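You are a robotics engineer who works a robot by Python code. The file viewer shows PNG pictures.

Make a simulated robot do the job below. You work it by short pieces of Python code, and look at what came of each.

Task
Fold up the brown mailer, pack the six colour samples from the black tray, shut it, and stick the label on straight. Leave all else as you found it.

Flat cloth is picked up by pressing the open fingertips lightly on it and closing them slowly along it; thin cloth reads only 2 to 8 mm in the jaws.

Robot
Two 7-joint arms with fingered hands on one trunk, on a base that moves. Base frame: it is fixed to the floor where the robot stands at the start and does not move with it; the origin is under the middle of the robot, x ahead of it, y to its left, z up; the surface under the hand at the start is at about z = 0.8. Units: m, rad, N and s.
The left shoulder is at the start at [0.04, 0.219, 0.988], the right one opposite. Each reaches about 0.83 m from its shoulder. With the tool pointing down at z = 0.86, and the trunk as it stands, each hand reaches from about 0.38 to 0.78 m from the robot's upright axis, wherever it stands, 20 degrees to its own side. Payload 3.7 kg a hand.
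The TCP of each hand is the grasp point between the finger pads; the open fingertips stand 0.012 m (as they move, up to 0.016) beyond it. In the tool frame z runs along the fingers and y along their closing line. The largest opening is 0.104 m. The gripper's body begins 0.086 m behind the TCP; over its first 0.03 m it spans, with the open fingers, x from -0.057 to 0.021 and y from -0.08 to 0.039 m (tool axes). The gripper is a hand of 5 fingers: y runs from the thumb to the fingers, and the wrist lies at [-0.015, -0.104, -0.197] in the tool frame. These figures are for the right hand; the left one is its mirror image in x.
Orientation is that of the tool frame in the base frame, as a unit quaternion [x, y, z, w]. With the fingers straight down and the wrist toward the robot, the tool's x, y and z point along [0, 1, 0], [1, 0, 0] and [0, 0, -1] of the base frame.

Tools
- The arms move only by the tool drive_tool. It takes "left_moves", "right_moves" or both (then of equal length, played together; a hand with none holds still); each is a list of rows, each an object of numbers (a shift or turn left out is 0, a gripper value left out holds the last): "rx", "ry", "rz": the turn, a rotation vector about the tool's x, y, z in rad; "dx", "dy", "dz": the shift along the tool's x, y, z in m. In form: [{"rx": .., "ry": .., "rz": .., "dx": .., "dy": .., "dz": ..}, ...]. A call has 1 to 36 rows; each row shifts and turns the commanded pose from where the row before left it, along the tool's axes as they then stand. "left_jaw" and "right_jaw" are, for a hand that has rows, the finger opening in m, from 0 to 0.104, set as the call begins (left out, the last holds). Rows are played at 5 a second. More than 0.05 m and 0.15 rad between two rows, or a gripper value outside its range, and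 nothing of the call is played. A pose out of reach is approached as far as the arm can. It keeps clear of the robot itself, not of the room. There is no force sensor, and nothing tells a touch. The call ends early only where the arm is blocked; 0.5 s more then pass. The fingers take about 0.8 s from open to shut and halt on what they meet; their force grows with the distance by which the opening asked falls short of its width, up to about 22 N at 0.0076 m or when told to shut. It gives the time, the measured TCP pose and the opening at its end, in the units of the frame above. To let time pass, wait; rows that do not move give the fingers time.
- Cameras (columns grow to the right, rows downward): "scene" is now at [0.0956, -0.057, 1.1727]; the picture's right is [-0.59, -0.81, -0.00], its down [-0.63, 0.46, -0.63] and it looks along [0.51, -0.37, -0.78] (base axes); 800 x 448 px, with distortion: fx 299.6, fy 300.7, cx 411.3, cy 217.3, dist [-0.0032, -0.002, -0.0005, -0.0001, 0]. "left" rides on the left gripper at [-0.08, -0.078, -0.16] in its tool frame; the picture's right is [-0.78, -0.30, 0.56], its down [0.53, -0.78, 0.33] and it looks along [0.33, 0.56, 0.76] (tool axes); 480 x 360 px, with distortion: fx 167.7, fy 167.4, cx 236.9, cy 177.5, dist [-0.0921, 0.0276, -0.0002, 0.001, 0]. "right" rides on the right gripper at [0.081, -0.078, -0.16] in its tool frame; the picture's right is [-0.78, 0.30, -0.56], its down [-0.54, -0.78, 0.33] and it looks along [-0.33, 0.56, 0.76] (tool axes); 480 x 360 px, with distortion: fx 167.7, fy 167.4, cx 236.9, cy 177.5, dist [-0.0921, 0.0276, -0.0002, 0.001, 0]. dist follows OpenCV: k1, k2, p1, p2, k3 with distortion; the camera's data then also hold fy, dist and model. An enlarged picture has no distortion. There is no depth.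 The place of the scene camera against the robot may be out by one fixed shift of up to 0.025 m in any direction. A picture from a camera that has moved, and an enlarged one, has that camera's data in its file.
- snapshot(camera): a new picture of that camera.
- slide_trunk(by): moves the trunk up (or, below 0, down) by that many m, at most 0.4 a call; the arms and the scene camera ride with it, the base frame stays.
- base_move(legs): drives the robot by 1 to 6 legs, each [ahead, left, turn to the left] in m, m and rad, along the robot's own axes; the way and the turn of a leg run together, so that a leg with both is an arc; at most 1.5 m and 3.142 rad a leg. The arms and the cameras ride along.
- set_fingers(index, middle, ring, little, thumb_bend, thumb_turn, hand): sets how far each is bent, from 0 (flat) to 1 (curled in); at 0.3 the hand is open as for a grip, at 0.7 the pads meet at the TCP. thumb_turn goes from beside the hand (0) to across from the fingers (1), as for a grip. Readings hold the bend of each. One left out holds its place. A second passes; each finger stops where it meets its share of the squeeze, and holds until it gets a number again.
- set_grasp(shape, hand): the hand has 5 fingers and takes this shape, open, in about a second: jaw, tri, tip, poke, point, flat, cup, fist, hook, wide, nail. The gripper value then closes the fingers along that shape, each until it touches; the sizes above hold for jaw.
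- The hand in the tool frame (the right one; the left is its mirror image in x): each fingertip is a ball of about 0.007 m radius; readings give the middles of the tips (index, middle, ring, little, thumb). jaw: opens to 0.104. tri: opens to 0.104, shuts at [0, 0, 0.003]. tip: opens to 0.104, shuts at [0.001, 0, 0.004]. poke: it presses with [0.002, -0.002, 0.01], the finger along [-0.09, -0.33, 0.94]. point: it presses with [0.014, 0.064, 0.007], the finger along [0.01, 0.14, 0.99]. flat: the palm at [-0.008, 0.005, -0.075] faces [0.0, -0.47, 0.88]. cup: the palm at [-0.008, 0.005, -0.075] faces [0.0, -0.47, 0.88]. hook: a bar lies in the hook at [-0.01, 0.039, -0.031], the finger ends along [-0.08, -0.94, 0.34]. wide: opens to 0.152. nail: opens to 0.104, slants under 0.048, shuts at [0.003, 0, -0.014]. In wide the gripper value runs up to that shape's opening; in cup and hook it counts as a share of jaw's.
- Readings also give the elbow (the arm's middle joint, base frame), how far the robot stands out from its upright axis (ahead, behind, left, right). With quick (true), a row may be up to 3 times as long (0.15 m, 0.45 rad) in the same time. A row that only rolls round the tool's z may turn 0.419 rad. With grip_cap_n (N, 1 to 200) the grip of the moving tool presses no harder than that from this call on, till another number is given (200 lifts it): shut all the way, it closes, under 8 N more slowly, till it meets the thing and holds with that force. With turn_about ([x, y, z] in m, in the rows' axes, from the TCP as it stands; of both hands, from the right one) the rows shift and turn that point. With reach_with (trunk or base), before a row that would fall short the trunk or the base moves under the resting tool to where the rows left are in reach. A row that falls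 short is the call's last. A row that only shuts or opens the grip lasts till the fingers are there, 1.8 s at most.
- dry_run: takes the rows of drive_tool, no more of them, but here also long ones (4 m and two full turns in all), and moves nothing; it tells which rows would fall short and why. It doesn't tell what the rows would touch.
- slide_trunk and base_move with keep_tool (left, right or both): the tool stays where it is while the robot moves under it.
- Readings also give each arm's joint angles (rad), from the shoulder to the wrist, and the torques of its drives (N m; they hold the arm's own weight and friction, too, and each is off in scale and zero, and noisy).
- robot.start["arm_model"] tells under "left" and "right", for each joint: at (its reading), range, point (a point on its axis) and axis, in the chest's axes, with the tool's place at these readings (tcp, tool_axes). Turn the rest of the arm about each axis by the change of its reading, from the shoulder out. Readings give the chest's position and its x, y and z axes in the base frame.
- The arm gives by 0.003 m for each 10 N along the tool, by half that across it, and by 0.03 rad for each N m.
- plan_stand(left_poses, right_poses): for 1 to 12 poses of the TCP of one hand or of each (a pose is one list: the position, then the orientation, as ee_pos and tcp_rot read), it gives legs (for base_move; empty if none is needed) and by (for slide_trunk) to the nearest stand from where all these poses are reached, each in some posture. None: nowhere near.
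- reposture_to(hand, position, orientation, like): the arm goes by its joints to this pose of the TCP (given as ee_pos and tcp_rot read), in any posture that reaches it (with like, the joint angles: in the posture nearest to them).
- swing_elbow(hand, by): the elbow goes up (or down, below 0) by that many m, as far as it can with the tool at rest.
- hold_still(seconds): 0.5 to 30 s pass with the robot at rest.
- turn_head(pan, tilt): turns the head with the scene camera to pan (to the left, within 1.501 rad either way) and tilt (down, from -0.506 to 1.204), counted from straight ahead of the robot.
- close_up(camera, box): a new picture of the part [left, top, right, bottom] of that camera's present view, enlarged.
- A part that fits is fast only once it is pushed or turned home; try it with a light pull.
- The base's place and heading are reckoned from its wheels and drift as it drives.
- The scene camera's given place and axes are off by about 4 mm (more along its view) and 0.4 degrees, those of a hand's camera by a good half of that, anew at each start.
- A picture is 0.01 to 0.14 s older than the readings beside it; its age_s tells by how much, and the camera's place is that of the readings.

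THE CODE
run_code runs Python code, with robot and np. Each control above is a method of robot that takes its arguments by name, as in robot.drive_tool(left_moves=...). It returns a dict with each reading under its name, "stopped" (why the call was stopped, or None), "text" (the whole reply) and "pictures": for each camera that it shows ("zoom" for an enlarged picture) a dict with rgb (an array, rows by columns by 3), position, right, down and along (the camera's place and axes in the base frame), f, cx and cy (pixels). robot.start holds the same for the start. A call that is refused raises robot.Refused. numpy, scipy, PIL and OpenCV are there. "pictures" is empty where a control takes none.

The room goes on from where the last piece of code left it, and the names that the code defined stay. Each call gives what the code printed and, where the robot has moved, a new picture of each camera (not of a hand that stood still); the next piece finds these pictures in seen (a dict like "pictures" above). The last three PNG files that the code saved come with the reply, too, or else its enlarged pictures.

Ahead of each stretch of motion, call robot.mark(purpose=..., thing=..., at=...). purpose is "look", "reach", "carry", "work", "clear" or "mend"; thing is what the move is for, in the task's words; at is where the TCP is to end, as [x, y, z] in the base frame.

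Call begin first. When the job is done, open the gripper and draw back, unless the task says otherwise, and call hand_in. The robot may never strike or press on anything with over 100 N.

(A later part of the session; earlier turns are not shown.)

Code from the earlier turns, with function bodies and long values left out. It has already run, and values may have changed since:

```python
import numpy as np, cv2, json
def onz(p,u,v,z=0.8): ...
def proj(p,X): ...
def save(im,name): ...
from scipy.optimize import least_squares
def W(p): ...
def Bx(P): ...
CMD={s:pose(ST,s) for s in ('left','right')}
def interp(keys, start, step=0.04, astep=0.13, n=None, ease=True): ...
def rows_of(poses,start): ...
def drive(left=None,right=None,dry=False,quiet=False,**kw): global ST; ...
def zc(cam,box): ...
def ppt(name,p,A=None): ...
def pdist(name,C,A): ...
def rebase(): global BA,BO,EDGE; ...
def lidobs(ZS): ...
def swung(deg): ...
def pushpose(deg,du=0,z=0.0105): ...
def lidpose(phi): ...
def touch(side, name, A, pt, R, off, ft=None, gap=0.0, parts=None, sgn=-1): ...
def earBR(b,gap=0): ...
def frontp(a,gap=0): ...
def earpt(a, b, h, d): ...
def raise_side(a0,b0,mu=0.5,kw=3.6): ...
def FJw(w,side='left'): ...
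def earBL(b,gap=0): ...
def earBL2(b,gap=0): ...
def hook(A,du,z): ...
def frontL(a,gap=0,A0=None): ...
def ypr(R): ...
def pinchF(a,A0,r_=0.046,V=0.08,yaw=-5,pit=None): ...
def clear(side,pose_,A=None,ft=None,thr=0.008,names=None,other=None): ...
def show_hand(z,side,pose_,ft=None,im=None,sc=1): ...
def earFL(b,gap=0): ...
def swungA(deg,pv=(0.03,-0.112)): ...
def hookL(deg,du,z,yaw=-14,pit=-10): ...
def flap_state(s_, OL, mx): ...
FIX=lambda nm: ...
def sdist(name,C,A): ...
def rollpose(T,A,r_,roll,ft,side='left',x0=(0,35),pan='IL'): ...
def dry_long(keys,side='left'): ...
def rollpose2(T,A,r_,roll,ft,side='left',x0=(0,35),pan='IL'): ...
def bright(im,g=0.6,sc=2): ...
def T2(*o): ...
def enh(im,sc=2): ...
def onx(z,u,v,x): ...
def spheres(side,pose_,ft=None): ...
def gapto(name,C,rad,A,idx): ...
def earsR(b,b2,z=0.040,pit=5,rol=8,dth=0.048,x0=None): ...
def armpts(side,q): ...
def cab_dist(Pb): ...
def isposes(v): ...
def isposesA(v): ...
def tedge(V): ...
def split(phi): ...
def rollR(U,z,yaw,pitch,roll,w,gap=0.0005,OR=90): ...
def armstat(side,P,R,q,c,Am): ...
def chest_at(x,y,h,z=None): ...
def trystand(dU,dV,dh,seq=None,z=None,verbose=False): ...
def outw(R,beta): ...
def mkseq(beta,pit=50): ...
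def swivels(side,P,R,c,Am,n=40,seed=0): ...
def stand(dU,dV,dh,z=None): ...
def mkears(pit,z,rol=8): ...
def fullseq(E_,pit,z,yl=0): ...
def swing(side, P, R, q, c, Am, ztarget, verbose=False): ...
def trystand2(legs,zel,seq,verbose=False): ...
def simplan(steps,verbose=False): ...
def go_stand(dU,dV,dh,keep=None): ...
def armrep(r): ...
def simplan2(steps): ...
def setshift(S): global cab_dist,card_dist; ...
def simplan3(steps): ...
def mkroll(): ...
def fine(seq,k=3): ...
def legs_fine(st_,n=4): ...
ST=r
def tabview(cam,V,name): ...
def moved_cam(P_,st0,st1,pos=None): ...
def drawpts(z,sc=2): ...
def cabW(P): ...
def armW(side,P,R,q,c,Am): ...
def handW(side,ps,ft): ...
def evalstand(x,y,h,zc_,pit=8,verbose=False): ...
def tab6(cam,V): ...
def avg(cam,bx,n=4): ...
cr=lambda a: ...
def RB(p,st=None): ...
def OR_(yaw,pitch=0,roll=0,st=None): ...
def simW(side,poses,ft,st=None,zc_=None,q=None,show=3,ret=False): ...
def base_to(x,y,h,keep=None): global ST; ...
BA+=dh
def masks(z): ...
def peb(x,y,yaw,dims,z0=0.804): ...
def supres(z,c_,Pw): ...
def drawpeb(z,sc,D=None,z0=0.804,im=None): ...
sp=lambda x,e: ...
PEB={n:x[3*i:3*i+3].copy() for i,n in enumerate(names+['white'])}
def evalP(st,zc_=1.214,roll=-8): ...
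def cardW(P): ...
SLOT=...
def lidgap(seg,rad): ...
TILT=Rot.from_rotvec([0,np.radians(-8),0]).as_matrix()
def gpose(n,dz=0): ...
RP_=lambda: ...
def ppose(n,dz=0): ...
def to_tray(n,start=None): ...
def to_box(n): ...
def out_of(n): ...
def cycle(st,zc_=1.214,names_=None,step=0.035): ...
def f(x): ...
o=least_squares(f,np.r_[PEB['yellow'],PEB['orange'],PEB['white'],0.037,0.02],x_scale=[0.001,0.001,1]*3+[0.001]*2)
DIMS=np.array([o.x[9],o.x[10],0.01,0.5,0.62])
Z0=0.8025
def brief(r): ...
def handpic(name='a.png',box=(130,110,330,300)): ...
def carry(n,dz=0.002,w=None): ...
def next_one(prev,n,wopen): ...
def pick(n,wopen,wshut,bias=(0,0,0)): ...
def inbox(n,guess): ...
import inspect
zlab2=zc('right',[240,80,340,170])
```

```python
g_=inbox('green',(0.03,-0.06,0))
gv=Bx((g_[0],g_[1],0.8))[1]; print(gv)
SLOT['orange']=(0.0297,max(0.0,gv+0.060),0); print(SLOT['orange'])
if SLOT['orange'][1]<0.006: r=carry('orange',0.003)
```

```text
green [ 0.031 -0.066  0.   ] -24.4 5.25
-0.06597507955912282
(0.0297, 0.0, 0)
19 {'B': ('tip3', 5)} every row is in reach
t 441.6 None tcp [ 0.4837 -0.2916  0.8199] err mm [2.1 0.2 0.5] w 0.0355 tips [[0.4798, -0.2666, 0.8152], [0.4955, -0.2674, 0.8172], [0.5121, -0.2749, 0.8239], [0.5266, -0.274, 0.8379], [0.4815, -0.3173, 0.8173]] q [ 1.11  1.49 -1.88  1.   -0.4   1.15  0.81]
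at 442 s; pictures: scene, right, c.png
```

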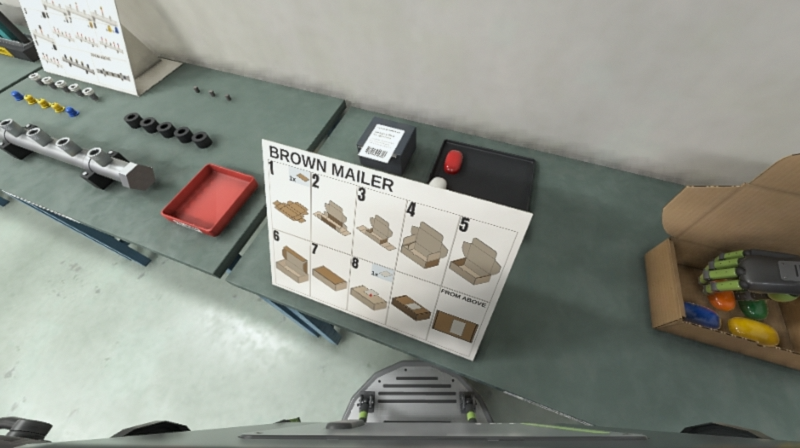

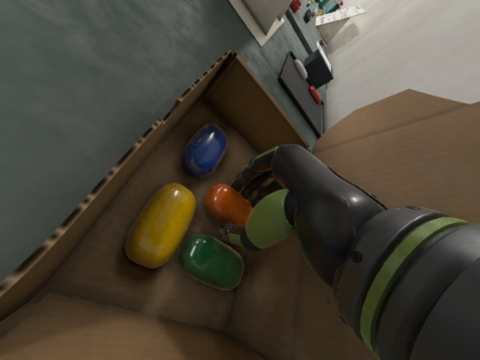

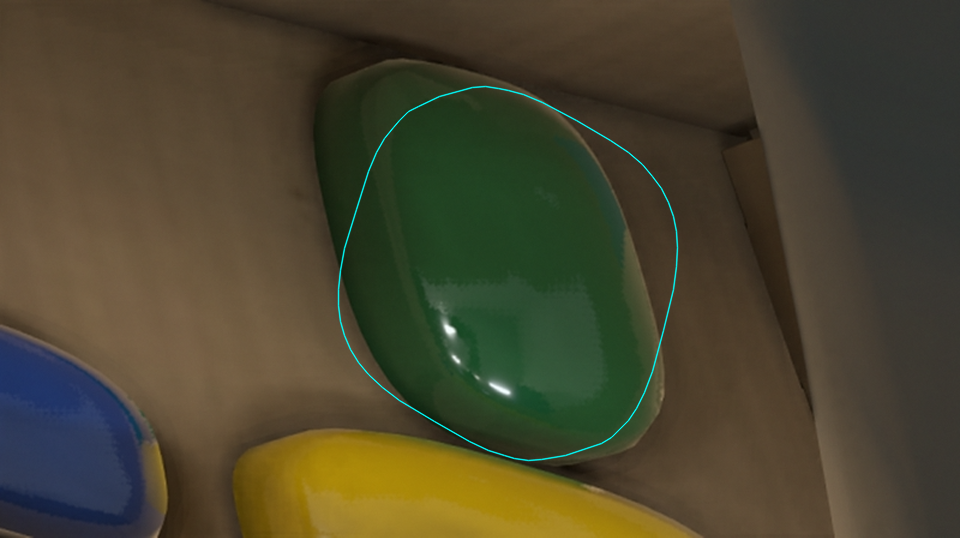

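```python
zh=next_one('orange','red',0.046); del PEB['orange']
```

```text
20 every row is in reach
t 447.4 None tcp [0.7148 0.2775 0.8704] err mm [2.4 1.6 0. ] w 0.0457 tips [[0.7103, 0.3073, 0.866], [0.7274, 0.3071, 0.8678], [0.7432, 0.3058, 0.8744], [0.7571, 0.3078, 0.8881], [0.7135, 0.2465, 0.867]] q [ 1.32  0.28 -1.56  0.68 -1.14  0.88  1.97]
at 447 s; pictures: scene, right, a.png
```

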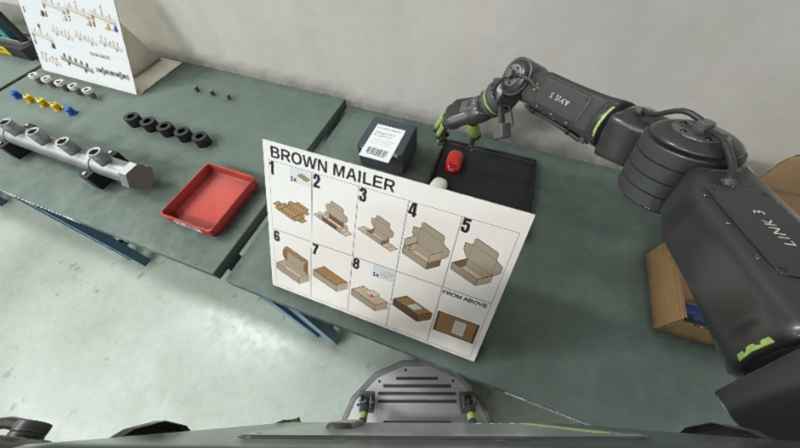

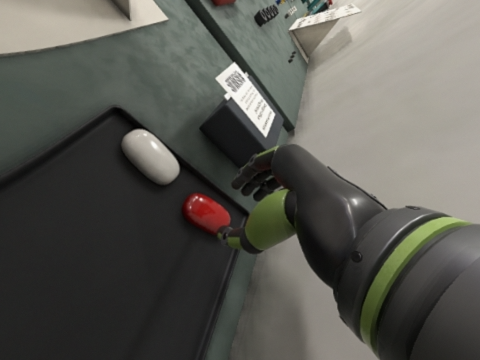

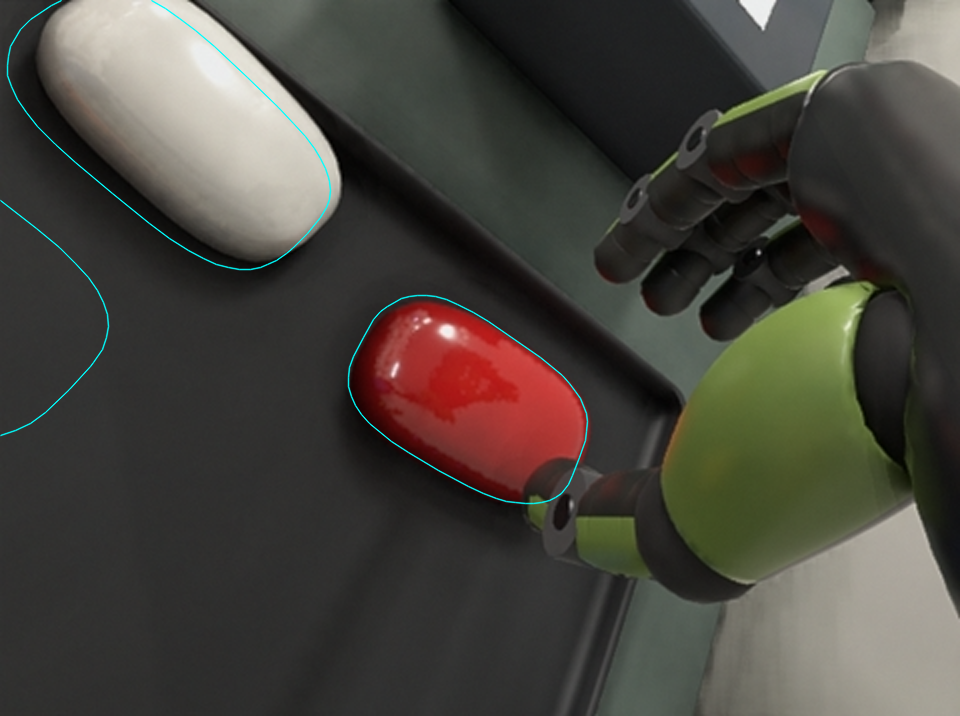

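```python
zlab3=zc('right',[195,50,315,170]); save(bright(zlab3['rgb'],1,1.5),'c.png')
zw1=zc('right',[90,90,230,220]); save(bright(zw1['rgb'],0.6,1.5),'a.png')
r=pick('red',0.048,0.028)
```

```text
t 448.5 None tcp [0.7115 0.2773 0.8156] err mm [ 1.1  2.4 -0.5] w 0.0472 tips [[0.7077, 0.3077, 0.811], [0.7247, 0.3081, 0.8128], [0.7398, 0.3069, 0.8194], [0.754, 0.3087, 0.8331], [0.7097, 0.2451, 0.8124]] q [ 1.22  0.18 -1.52  0.48 -1.1   0.86  1.8 ]
t 450.8 None tcp [0.7121 0.2763 0.8617] err mm [1.7 1.4 0.6] w 0.0331 tips [[0.7074, 0.299, 0.8569], [0.7253, 0.2994, 0.8596], [0.7413, 0.2952, 0.865], [0.7539, 0.2926, 0.8803], [0.7093, 0.2495, 0.8587]] q [ 1.3   0.28 -1.56  0.68 -1.15  0.87  1.96]
at 451 s; pictures: scene, right, c.png, a.png, b.png
```

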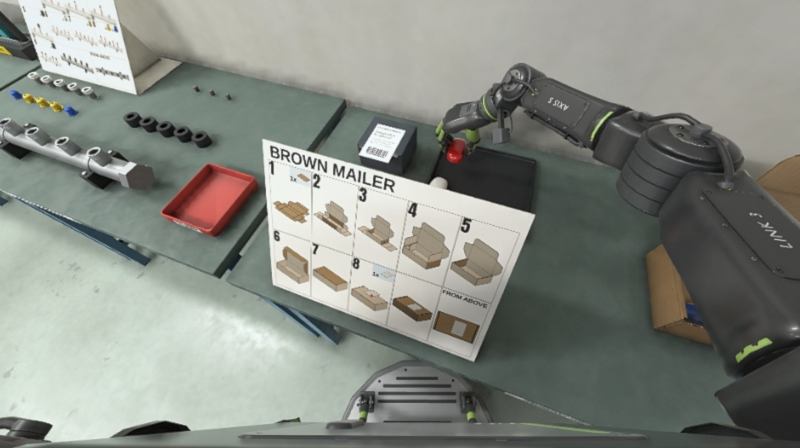

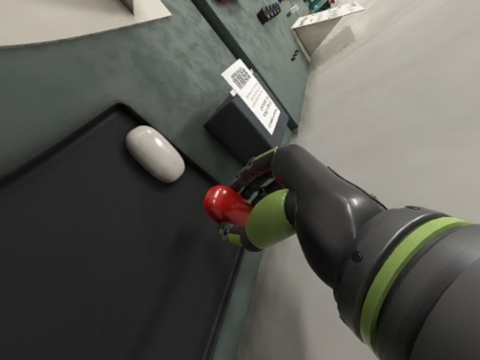

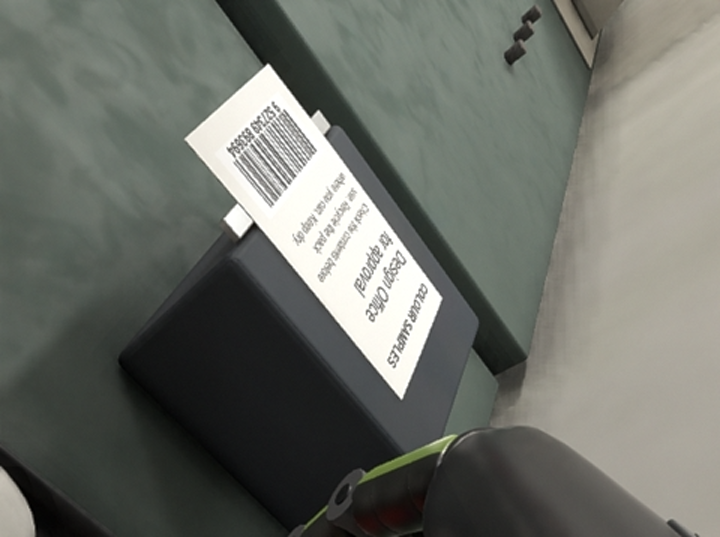

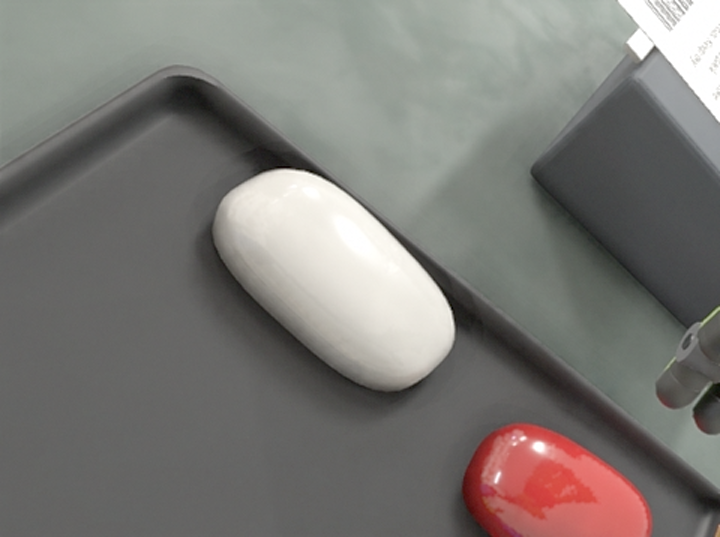

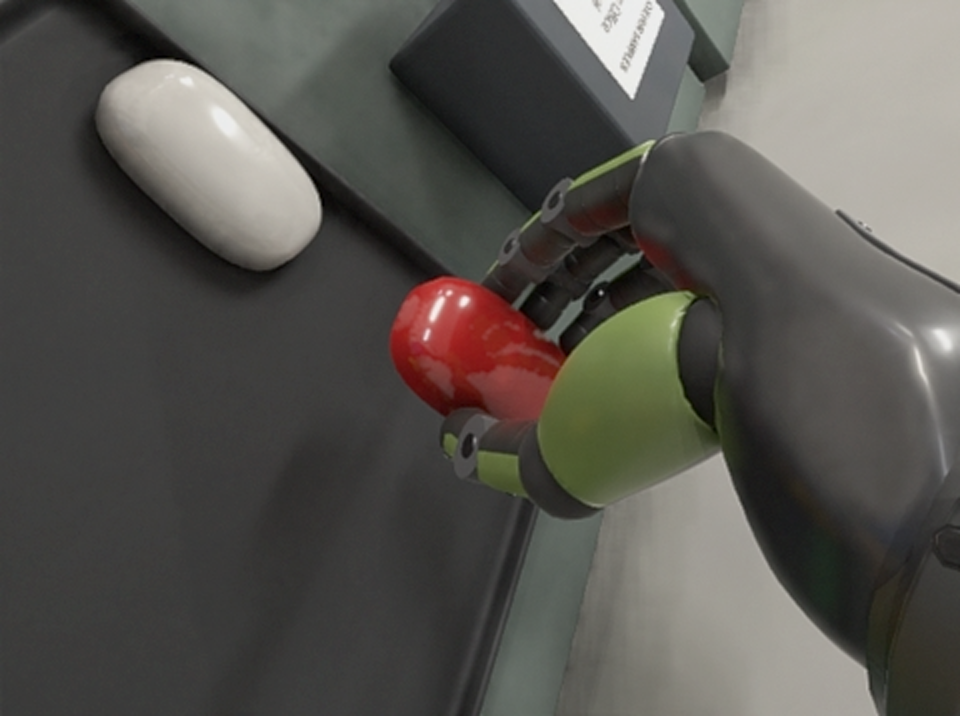

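```python
zw2=zc('right',[90,85,230,215]); zlab4=zc('right',[195,45,315,165])
SLOT['red']=(0.0285,0.060,0)
r=carry('red',0.003)
```

```text
19 {} every row is in reach
t 455.7 None tcp [ 0.4869 -0.2313  0.8193] err mm [ 1.7  0.6 -0.1] w 0.0325 tips [[0.4833, -0.2083, 0.8143], [0.5003, -0.2098, 0.8165], [0.5154, -0.2154, 0.8232], [0.5291, -0.2157, 0.8377], [0.4836, -0.258, 0.8163]] q [ 1.17  1.54 -1.87  1.27 -0.52  0.98  0.98]
at 456 s; pictures: scene, right, 745_zoom.png, 746_zoom.png
```

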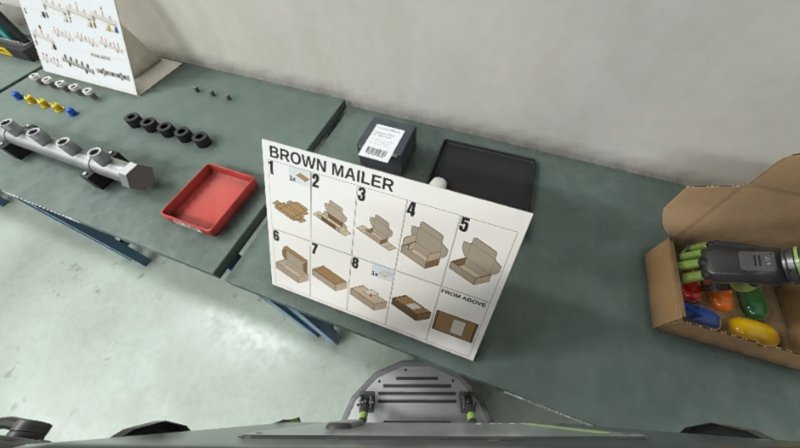

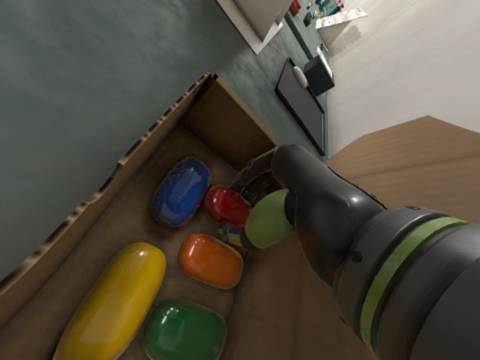

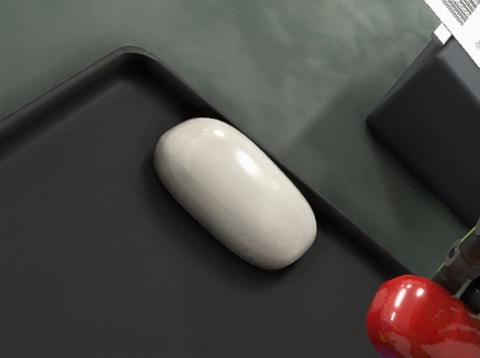

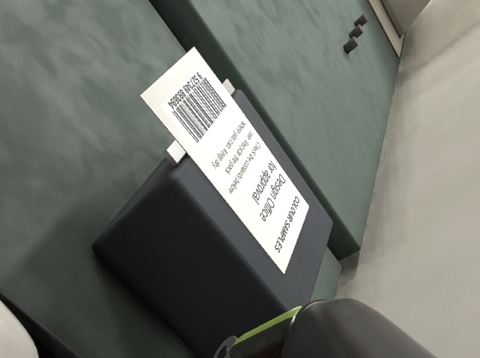

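```python
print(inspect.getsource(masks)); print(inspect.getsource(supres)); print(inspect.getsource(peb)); print(DIMS,Z0)
def wm(z):
    g=z['rgb'].astype(int); m=(g.min(2)>95).astype(np.uint8)
    n,l,st,c=cv2.connectedComponentsWithStats(m); u,v=proj(z,np.array([0.614,0.303,0.82]))[0]; return (l==l[int(v),int(u)])
ms=[(z_,wm(z_)) for z_ in (zw1,zw2)]
o=least_squares(lambda x:np.concatenate([supres(z_,m.astype(np.uint8),peb(*x,DIMS,Z0)) for z_,m in ms]),PEB['white'],x_scale=[0.001,0.001,1],loss='soft_l1'); print(o.x,np.abs(o.fun).mean())
save(drawpeb(zw1,2,{'w':o.x},Z0,im=bright(zw1['rgb'],0.5,2)),'a.png')
```

```text
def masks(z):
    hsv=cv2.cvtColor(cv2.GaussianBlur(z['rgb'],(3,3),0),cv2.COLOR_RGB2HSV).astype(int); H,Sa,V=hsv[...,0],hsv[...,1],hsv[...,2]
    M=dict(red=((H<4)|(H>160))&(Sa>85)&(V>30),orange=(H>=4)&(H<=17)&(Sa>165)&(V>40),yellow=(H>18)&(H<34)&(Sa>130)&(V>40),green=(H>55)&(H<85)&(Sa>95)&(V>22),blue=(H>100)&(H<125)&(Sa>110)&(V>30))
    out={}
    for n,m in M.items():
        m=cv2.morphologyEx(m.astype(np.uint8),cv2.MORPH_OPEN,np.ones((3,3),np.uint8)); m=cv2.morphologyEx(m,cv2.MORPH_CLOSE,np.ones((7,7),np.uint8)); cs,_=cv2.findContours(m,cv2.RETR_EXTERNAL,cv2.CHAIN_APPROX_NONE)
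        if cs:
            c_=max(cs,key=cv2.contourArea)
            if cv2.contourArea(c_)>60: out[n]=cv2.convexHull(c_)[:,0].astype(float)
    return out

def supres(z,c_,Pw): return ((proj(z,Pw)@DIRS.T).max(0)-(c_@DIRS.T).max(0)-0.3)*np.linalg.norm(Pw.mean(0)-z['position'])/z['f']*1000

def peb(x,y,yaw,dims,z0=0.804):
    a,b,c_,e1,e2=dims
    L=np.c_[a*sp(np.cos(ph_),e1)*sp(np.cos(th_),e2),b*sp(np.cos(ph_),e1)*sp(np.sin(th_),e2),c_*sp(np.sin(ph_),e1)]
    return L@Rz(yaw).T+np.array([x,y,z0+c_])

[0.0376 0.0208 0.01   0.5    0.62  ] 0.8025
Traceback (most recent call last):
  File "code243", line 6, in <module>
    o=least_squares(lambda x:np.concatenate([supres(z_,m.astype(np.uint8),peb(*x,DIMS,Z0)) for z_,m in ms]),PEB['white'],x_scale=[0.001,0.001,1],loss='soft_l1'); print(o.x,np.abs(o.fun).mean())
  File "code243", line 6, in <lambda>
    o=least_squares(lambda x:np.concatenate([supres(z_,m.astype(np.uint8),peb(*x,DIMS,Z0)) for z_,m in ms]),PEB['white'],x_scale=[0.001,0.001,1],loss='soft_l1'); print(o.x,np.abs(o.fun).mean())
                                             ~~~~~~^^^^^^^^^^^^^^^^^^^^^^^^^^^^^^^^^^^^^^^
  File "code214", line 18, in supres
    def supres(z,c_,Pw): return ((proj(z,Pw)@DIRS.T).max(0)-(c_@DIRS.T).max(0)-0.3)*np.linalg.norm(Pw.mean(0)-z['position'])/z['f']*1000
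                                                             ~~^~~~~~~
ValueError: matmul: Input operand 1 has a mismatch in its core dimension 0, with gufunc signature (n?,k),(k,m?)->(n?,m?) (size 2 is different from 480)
at 456 s; pictures: none, as the robot has not moved
```

```python
def wc(z):
    g=z['rgb'].astype(int); m=((g.min(2)>62)&(g[...,0]>=g[...,1]-2)).astype(np.uint8); m=cv2.morphologyEx(m,cv2.MORPH_OPEN,np.ones((7,7),np.uint8))
    n,l,st,c=cv2.connectedComponentsWithStats(m); u,v=proj(z,np.array([0.614,0.303,0.82]))[0]; m=(l==l[int(v),int(u)]).astype(np.uint8)
    cs,_=cv2.findContours(m,cv2.RETR_EXTERNAL,cv2.CHAIN_APPROX_NONE); return cv2.convexHull(max(cs,key=cv2.contourArea))[:,0].astype(float)
ms=[(z_,wc(z_)) for z_ in (zw1,zw2)]
o=least_squares(lambda x:np.concatenate([supres(z_,m,peb(*x,DIMS,Z0)) for z_,m in ms]),PEB['white'],x_scale=[0.001,0.001,1],loss='soft_l1'); print(o.x,np.abs(o.fun).mean())
o2=least_squares(lambda x:np.concatenate([supres(z_,m,peb(*x[:3],[x[3],x[4],0.01,0.5,0.62],Z0)) for z_,m in ms]),[*o.x,0.037,0.02],x_scale=[0.001,0.001,1,0.001,0.001],loss='soft_l1'); print(o2.x,np.abs(o2.fun).mean())
im=drawpeb(zw1,2,{'w':o.x},Z0,im=bright(zw1['rgb'],0.5,2)); cv2.polylines(im,[(ms[0][1]*2+0.5).astype(np.int32)],True,(255,0,0),1); save(im,'a.png')
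```

```text
[  0.6161   0.3063 -14.906 ] 0.9051022684539551
[  0.616    0.3062 -14.0454   0.0376   0.0196] 0.7878858517986566
at 456 s; pictures: a.png
```

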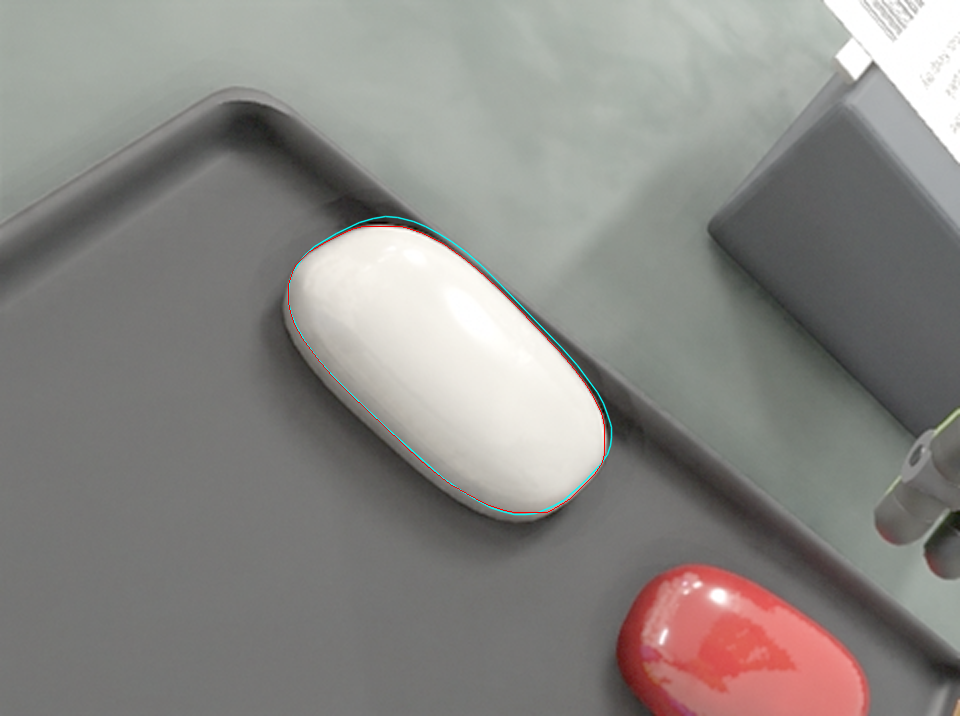

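```python
for u,v in [(290,108),(600,362),(935,650)]: print('outer',onz(zw1,u/2,v/2,0.814).round(4),onz(zw1,u/2,v/2,0.812).round(4))
for u,v in [(20,213),(200,102)]: print('front outer',onz(zw1,u/2,v/2,0.814).round(4))
for u,v in [(250,150),(700,480),(900,650)]: print('foot',onz(zw1,u/2,v/2,0.8025).round(4))
Pw=peb(0.6155,0.3045,-14.5,DIMS,Z0)
a=onz(zw1,145,54,0.814); b=onz(zw1,467.5,325,0.814); d=(b-a)/np.linalg.norm(b-a); n_=np.array([-d[1],d[0],0]); print(np.degrees(np.arctan2(d[1],d[0])),((Pw-a)@n_).max())
print(ST['right_fingertips'],TILT)
```

```text
outer [0.5576 0.3375 0.814 ] [0.5571 0.3388 0.812 ]
outer [0.6413 0.3288 0.814 ] [0.6416 0.33   0.812 ]
outer [0.7759 0.3107 0.814 ] [0.7775 0.3118 0.812 ]
front outer [0.5425 0.285  0.814 ]
front outer [0.5467 0.3257 0.814 ]
foot [0.5555 0.3296 0.8025]
foot [0.6837 0.322  0.8025]
foot [0.7708 0.3098 0.8025]
-6.985297508697613 -0.003327816527048701
[[0.006, 0.0227, 0.0042], [-0.0112, 0.0225, 0.0044], [-0.0274, 0.0181, -0.0001], [-0.043, 0.0188, -0.0126], [0.0016, -0.0269, 0.0028]] [[ 0.9903 -0.     -0.1392]
 [ 0.      1.     -0.    ]
 [ 0.1392  0.      0.9903]]
at 456 s; pictures: none, as the robot has not moved
```

```python
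a_in=a-0.003*n_
def wpt(s_f,w=0.046):
    c0=np.array([0.6155,0.3045,0.814]); s0=(c0-a_in)@n_; c=c0+n_*(s_f-(w/2+0.0075)-s0); return np.array([c[0],c[1],-8.0])
PEB.pop('red',None); PEB['white']=wpt(0.009); print(PEB)
P=interp([ppose('red',0.012)]+out_of('red')+to_tray('white'),CMD['right'],step=0.042)
print(robot.dry_run(right_moves=rows_of(P+[gpose('white',0.013)],CMD['right']))['text'][:600])
```

```text
{'white': array([ 0.6156,  0.3057, -8.    ])}
every row is in reach
right fingertips at the last pose, as now bent (base frame): [[0.612, 0.33, 0.823], [0.628, 0.328, 0.826], [0.643, 0.321, 0.832], [0.657, 0.32, 0.846], [0.61, 0.28, 0.825]]
at 456 s; pictures: scene
```

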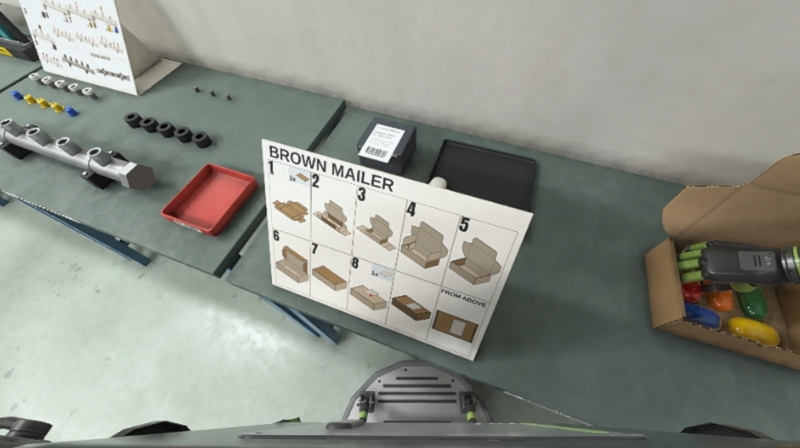

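```python
q_=simW('right',P+[gpose('white',0.013),gpose('white')],FJw(0.046,'right'),show=4)
```

```text
0 e0.000 m0.72 cardarm0.274 cardhand0.334 cab0.434 dq0.05 elbow [ 0.227 -0.287  1.203] [ 1.2   1.58 -1.84  1.3  -0.58  1.01  1.03]
4 e0.000 m0.65 cardarm0.274 cardhand0.248 cab0.374 dq0.14 elbow [ 0.167 -0.297  1.226] [ 1.28  1.79 -1.67  1.86 -0.92  0.93  1.55]
8 e0.000 m0.59 cardarm0.210 cardhand0.140 cab0.489 dq0.15 elbow [ 0.28  -0.266  1.193] [ 1.29  1.4  -1.61  1.92 -1.28  0.75  2.16]
12 e0.000 m0.35 cardarm0.113 cardhand0.029 cab0.552 dq0.12 elbow [ 0.393 -0.171  1.166] [ 1.34  0.92 -1.64  1.76 -1.6   0.7   2.66]
16 e0.000 m0.28 cardarm0.080 cardhand0.030 cab0.552 dq0.08 elbow [ 0.446 -0.044  1.139] [ 1.32  0.48 -1.65  1.35 -1.64  0.69  2.73]
18 e0.000 m0.36 cardarm0.068 cardhand0.025 cab0.552 dq0.03 elbow [ 0.439 -0.031  1.11 ] [ 1.22  0.43 -1.66  1.24 -1.63  0.6   2.64]
right max err 0.0000 min marg 0.26 card arm 0.068 hand 0.018 cab 0.374 dq 0.18
at 456 s; pictures: none, as the robot has not moved
```

```python
def cardh(p):
    C,r_,nm=handW('right',p,FJw(0.046,'right')); d=cardW(C)-r_; i=d.argmin(); return nm[i],round(d[i],3),r_[i],C[i].round(3)
for p in P[9:]: print(cardh(p))
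PEB['orange']=np.array([0.588,0.2435,-10.9]); print('orange',[cardh(p) for p in interp(to_tray('orange'),ppose('red',0.06),step=0.042)][-8:]); del PEB['orange']
```

```text
('palm', np.float64(0.127), np.float64(0.019), array([0.52 , 0.079, 0.997]))
('cam', np.float64(0.096), np.float64(0.033), array([0.424, 0.021, 1.065]))
('cam', np.float64(0.06), np.float64(0.033), array([0.436, 0.061, 1.062]))
('cam', np.float64(0.029), np.float64(0.033), array([0.448, 0.101, 1.058]))
('cam', np.float64(0.018), np.float64(0.033), array([0.46 , 0.14 , 1.053]))
('cam', np.float64(0.027), np.float64(0.033), array([0.472, 0.178, 1.043]))
('cam', np.float64(0.028), np.float64(0.033), array([0.484, 0.216, 1.033]))
('cam', np.float64(0.03), np.float64(0.033), array([0.49 , 0.234, 1.028]))
orange [('palm', np.float64(0.15), np.float64(0.019), array([0.502, 0.022, 1.002])), ('palm', np.float64(0.132), np.float64(0.019), array([0.514, 0.06 , 0.998])), ('cam', np.float64(0.111), np.float64(0.033), array([0.413, 0.006, 1.065])), ('cam', np.float64(0.071), np.float64(0.033), array([0.423, 0.046, 1.061])), ('cam', np.float64(0.035), np.float64(0.033), array([0.433, 0.086, 1.057])), ('cam', np.float64(0.012), np.float64(0.033), array([0.443, 0.124, 1.046])), ('cam', np.float64(0.017), np.float64(0.033), array([0.454, 0.16 , 1.034])), ('cam', np.float64(0.022), np.float64(0.033), array([0.459, 0.179, 1.028]))]
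at 456 s; pictures: none, as the robot has not moved
```

```python
zh=next_one('red','white',0.046)
```

```text
18 every row is in reach
t 460.4 None tcp [0.6138 0.3088 0.8703] err mm [ 1.6  2.6 -0.1] w 0.047 tips [[0.6123, 0.3401, 0.8656], [0.6295, 0.336, 0.868], [0.6441, 0.3348, 0.8737], [0.6591, 0.3357, 0.8878], [0.6097, 0.2781, 0.8677]] q [ 1.36  0.47 -1.71  1.35 -1.6   0.65  2.74]
at 460 s; pictures: scene, right, a.png
```

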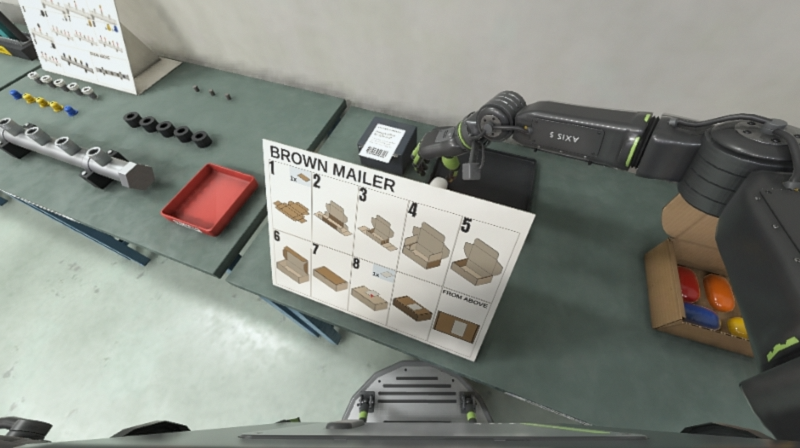

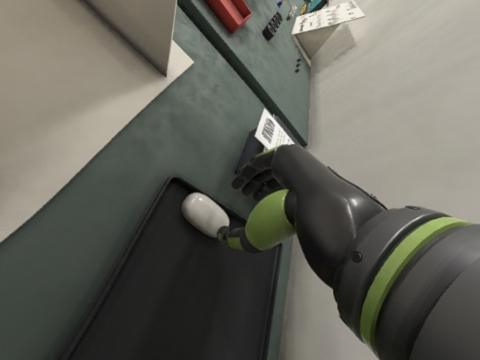

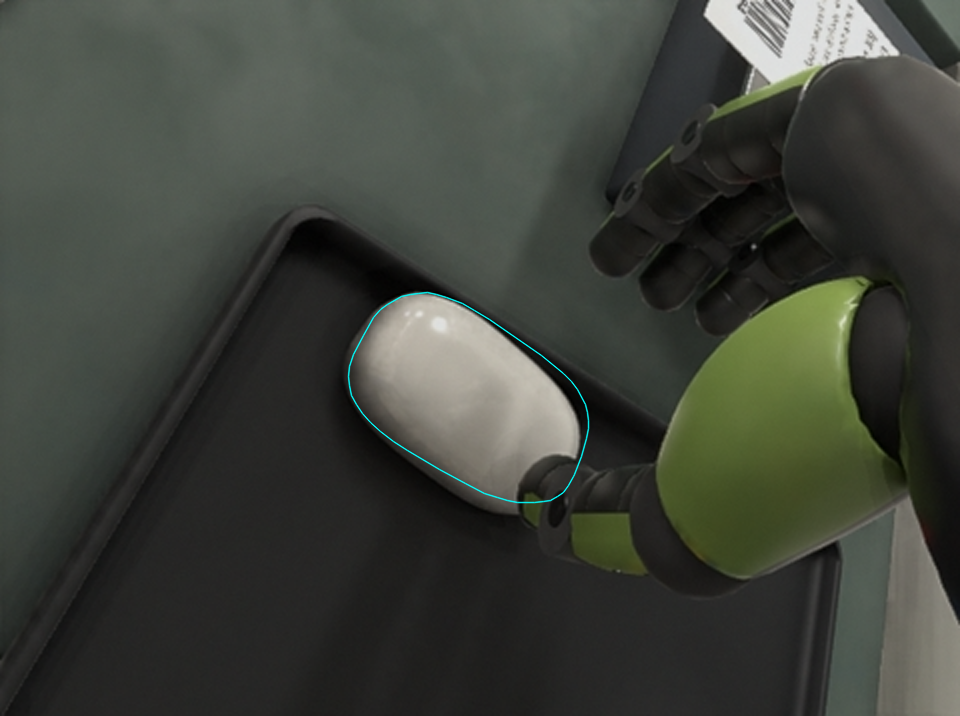

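```python
b=np.array([-0.002,-0.002,0.0005]); P=[]
for s_f,dz in [(0.009,0.042),(0.008,0.026),(0.007,0.0145),(0.002,0.0125),(-0.004,0.0115),(-0.009,0.007),(-0.012,0.002),(-0.013,0.0)]:
    PEB['white']=wpt(s_f); g=gpose('white',dz); P.append((g[0]+b,g[1]))
robot.mark(purpose='reach',thing='white colour sample',at=P[-1][0].tolist())
r=drive(right=P,quiet=True); brief(r); handpic('b.png',(130,110,330,300))
```

```text
t 462.5 None tcp [0.6108 0.2856 0.8171] err mm [3.2 3.3 1.2] w 0.0461 tips [[0.6094, 0.3169, 0.8126], [0.6266, 0.3128, 0.815], [0.6411, 0.3115, 0.8207], [0.6561, 0.3123, 0.8349], [0.6067, 0.2549, 0.8142]] q [ 1.25  0.49 -1.72  1.31 -1.61  0.57  2.64]
at 463 s; pictures: scene, right, b.png
```

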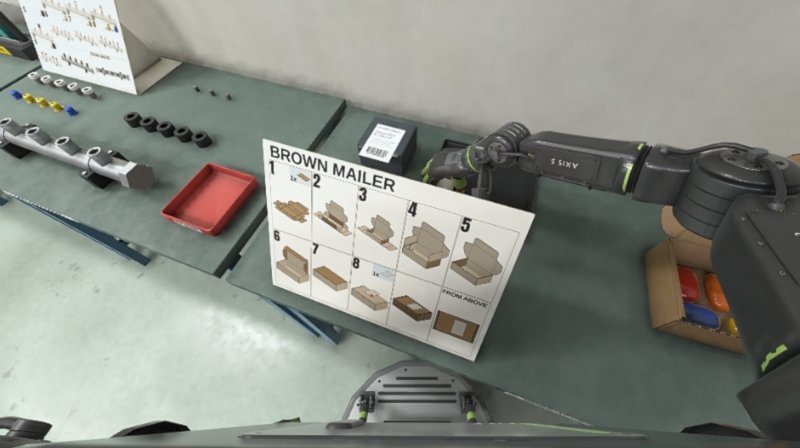

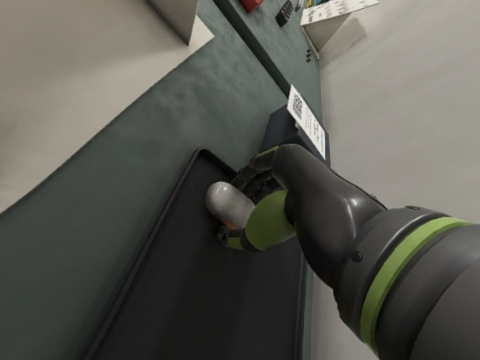

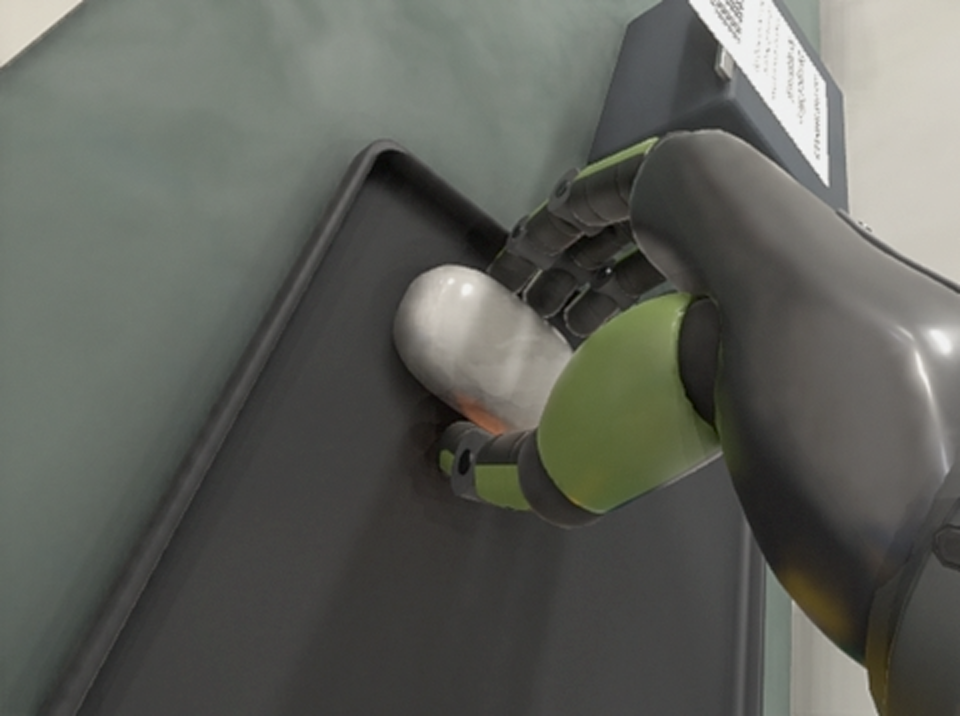

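```python
g=CMD['right']; g2=(g[0]+np.array([0,0.001,-0.0005]),g[1]); up=gpose('white',0.045); up=(up[0]+b,up[1])
r=drive(right=[g2,g2,g2]+interp([up],g2,n=3),right_jaw=0.029,quiet=True); brief(r); handpic('b.png')
S_=zc('scene',[640,230,800,370]); save(bright(S_['rgb'],0.8,1),'a.png')
```

```text
t 464.9 None tcp [0.6103 0.2826 0.8611] err mm [2.7 0.3 0.2] w 0.0351 tips [[0.6084, 0.3085, 0.856], [0.625, 0.3059, 0.859], [0.6397, 0.2988, 0.8646], [0.6537, 0.2975, 0.8793], [0.6068, 0.2584, 0.8582]] q [ 1.34  0.54 -1.72  1.4  -1.61  0.62  2.71]
at 465 s; pictures: scene, right, b.png, a.png
```

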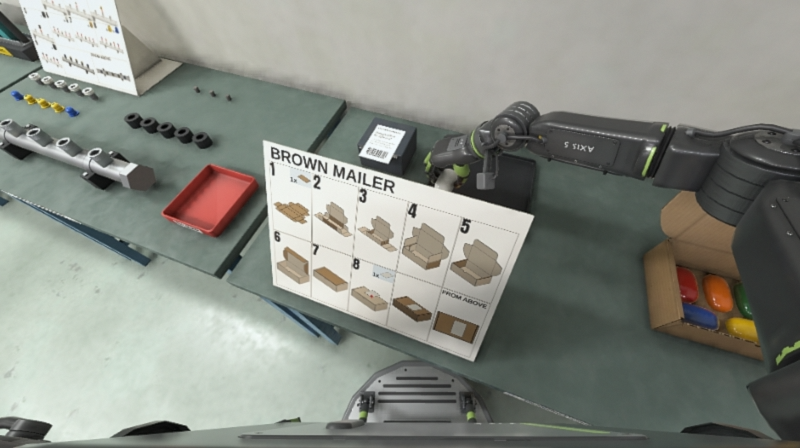

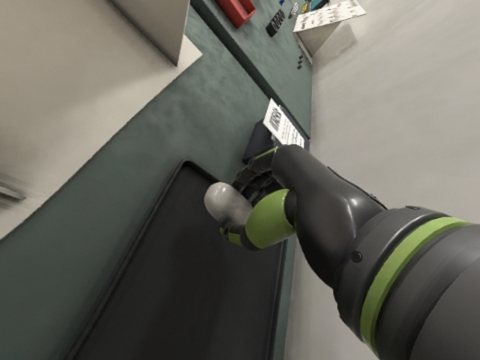

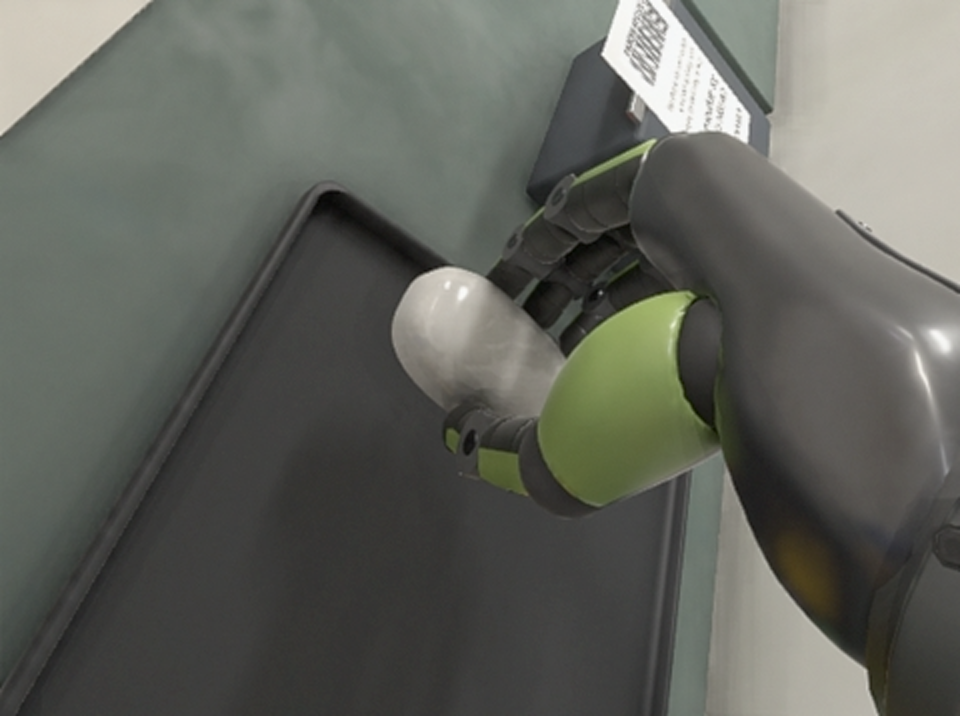

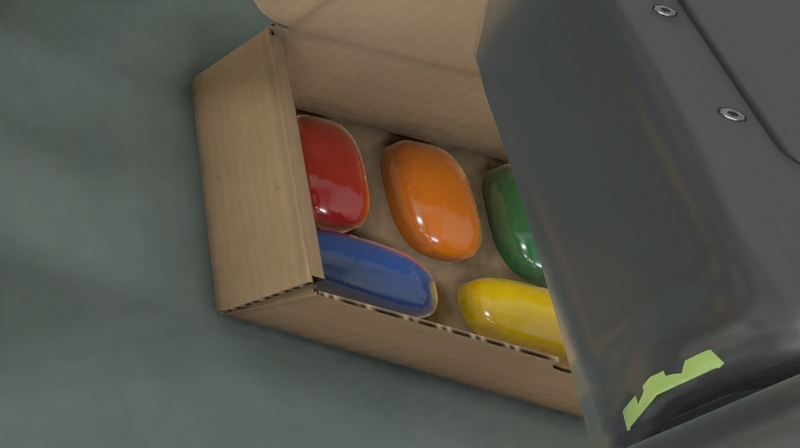

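```python
m=masks(S_)
og=least_squares(lambda x:supres(S_,m['orange'],peb(*x,DIMS,0.803)),[*W((0.03,0,0))[:2],BA],x_scale=[0.001,0.001,1],loss='soft_l1'); print(Bx((og.x[0],og.x[1],0.8)).round(4),og.x[2]-BA,np.abs(og.fun).mean())
D={'o':og.x,'r':[*W((0.0285,0.060,0))[:2],BA],'g':[*W((0.03,-0.0605,0))[:2],BA],'b':[*W((-0.034,0.047,0))[:2],BA+90],'y':[*W((-0.033,-0.048,0))[:2],BA+90]}
save(drawpeb(S_,1.5,D,0.803,im=bright(S_['rgb'],0.8,1.5)),'a.png')
```

```text
[ 0.0308 -0.      0.    ] 0.7142802089813913 0.918323990613465
at 465 s; pictures: a.png
```

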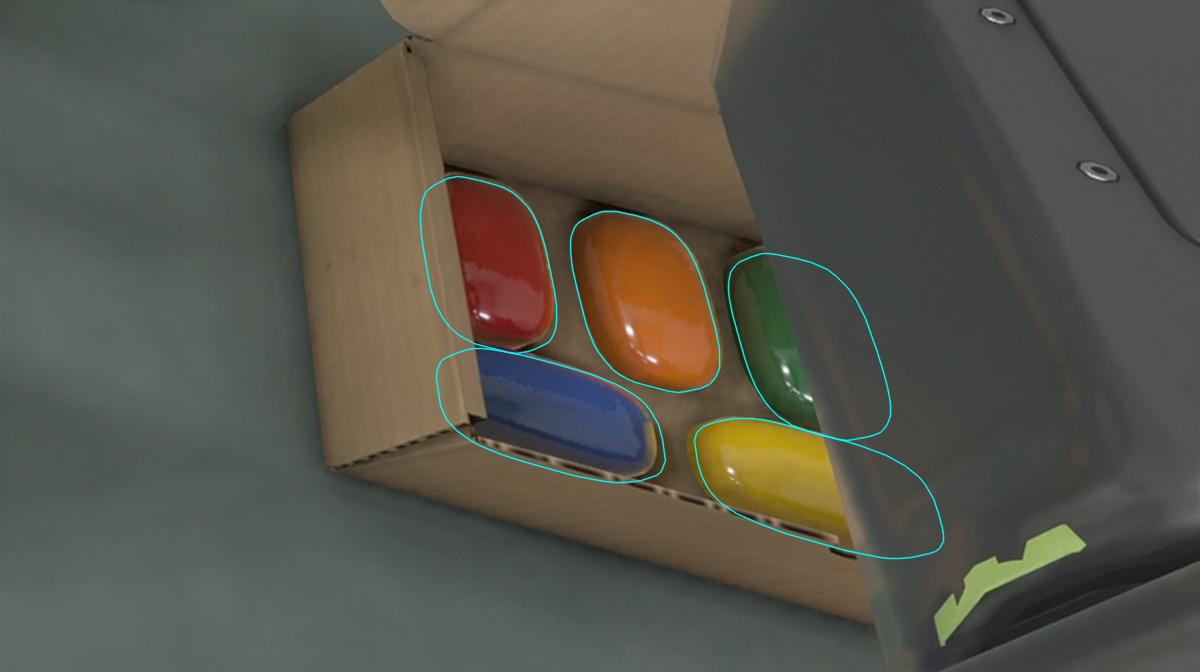

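```python
SLOT['white']=(0.0285,0.0295,0.018)
r=carry('white',0.002)
```

```text
19 {} every row is in reach
t 469.9 None tcp [ 0.4842 -0.2618  0.8385] err mm [1.4 0.5 2.1] w 0.0342 tips [[0.4807, -0.2361, 0.8333], [0.4975, -0.2387, 0.8361], [0.5125, -0.2438, 0.842], [0.5266, -0.2442, 0.8567], [0.4827, -0.2865, 0.8357]] q [ 1.19  1.56 -1.85  1.19 -0.53  1.09  0.95]
at 470 s; pictures: scene, right
```

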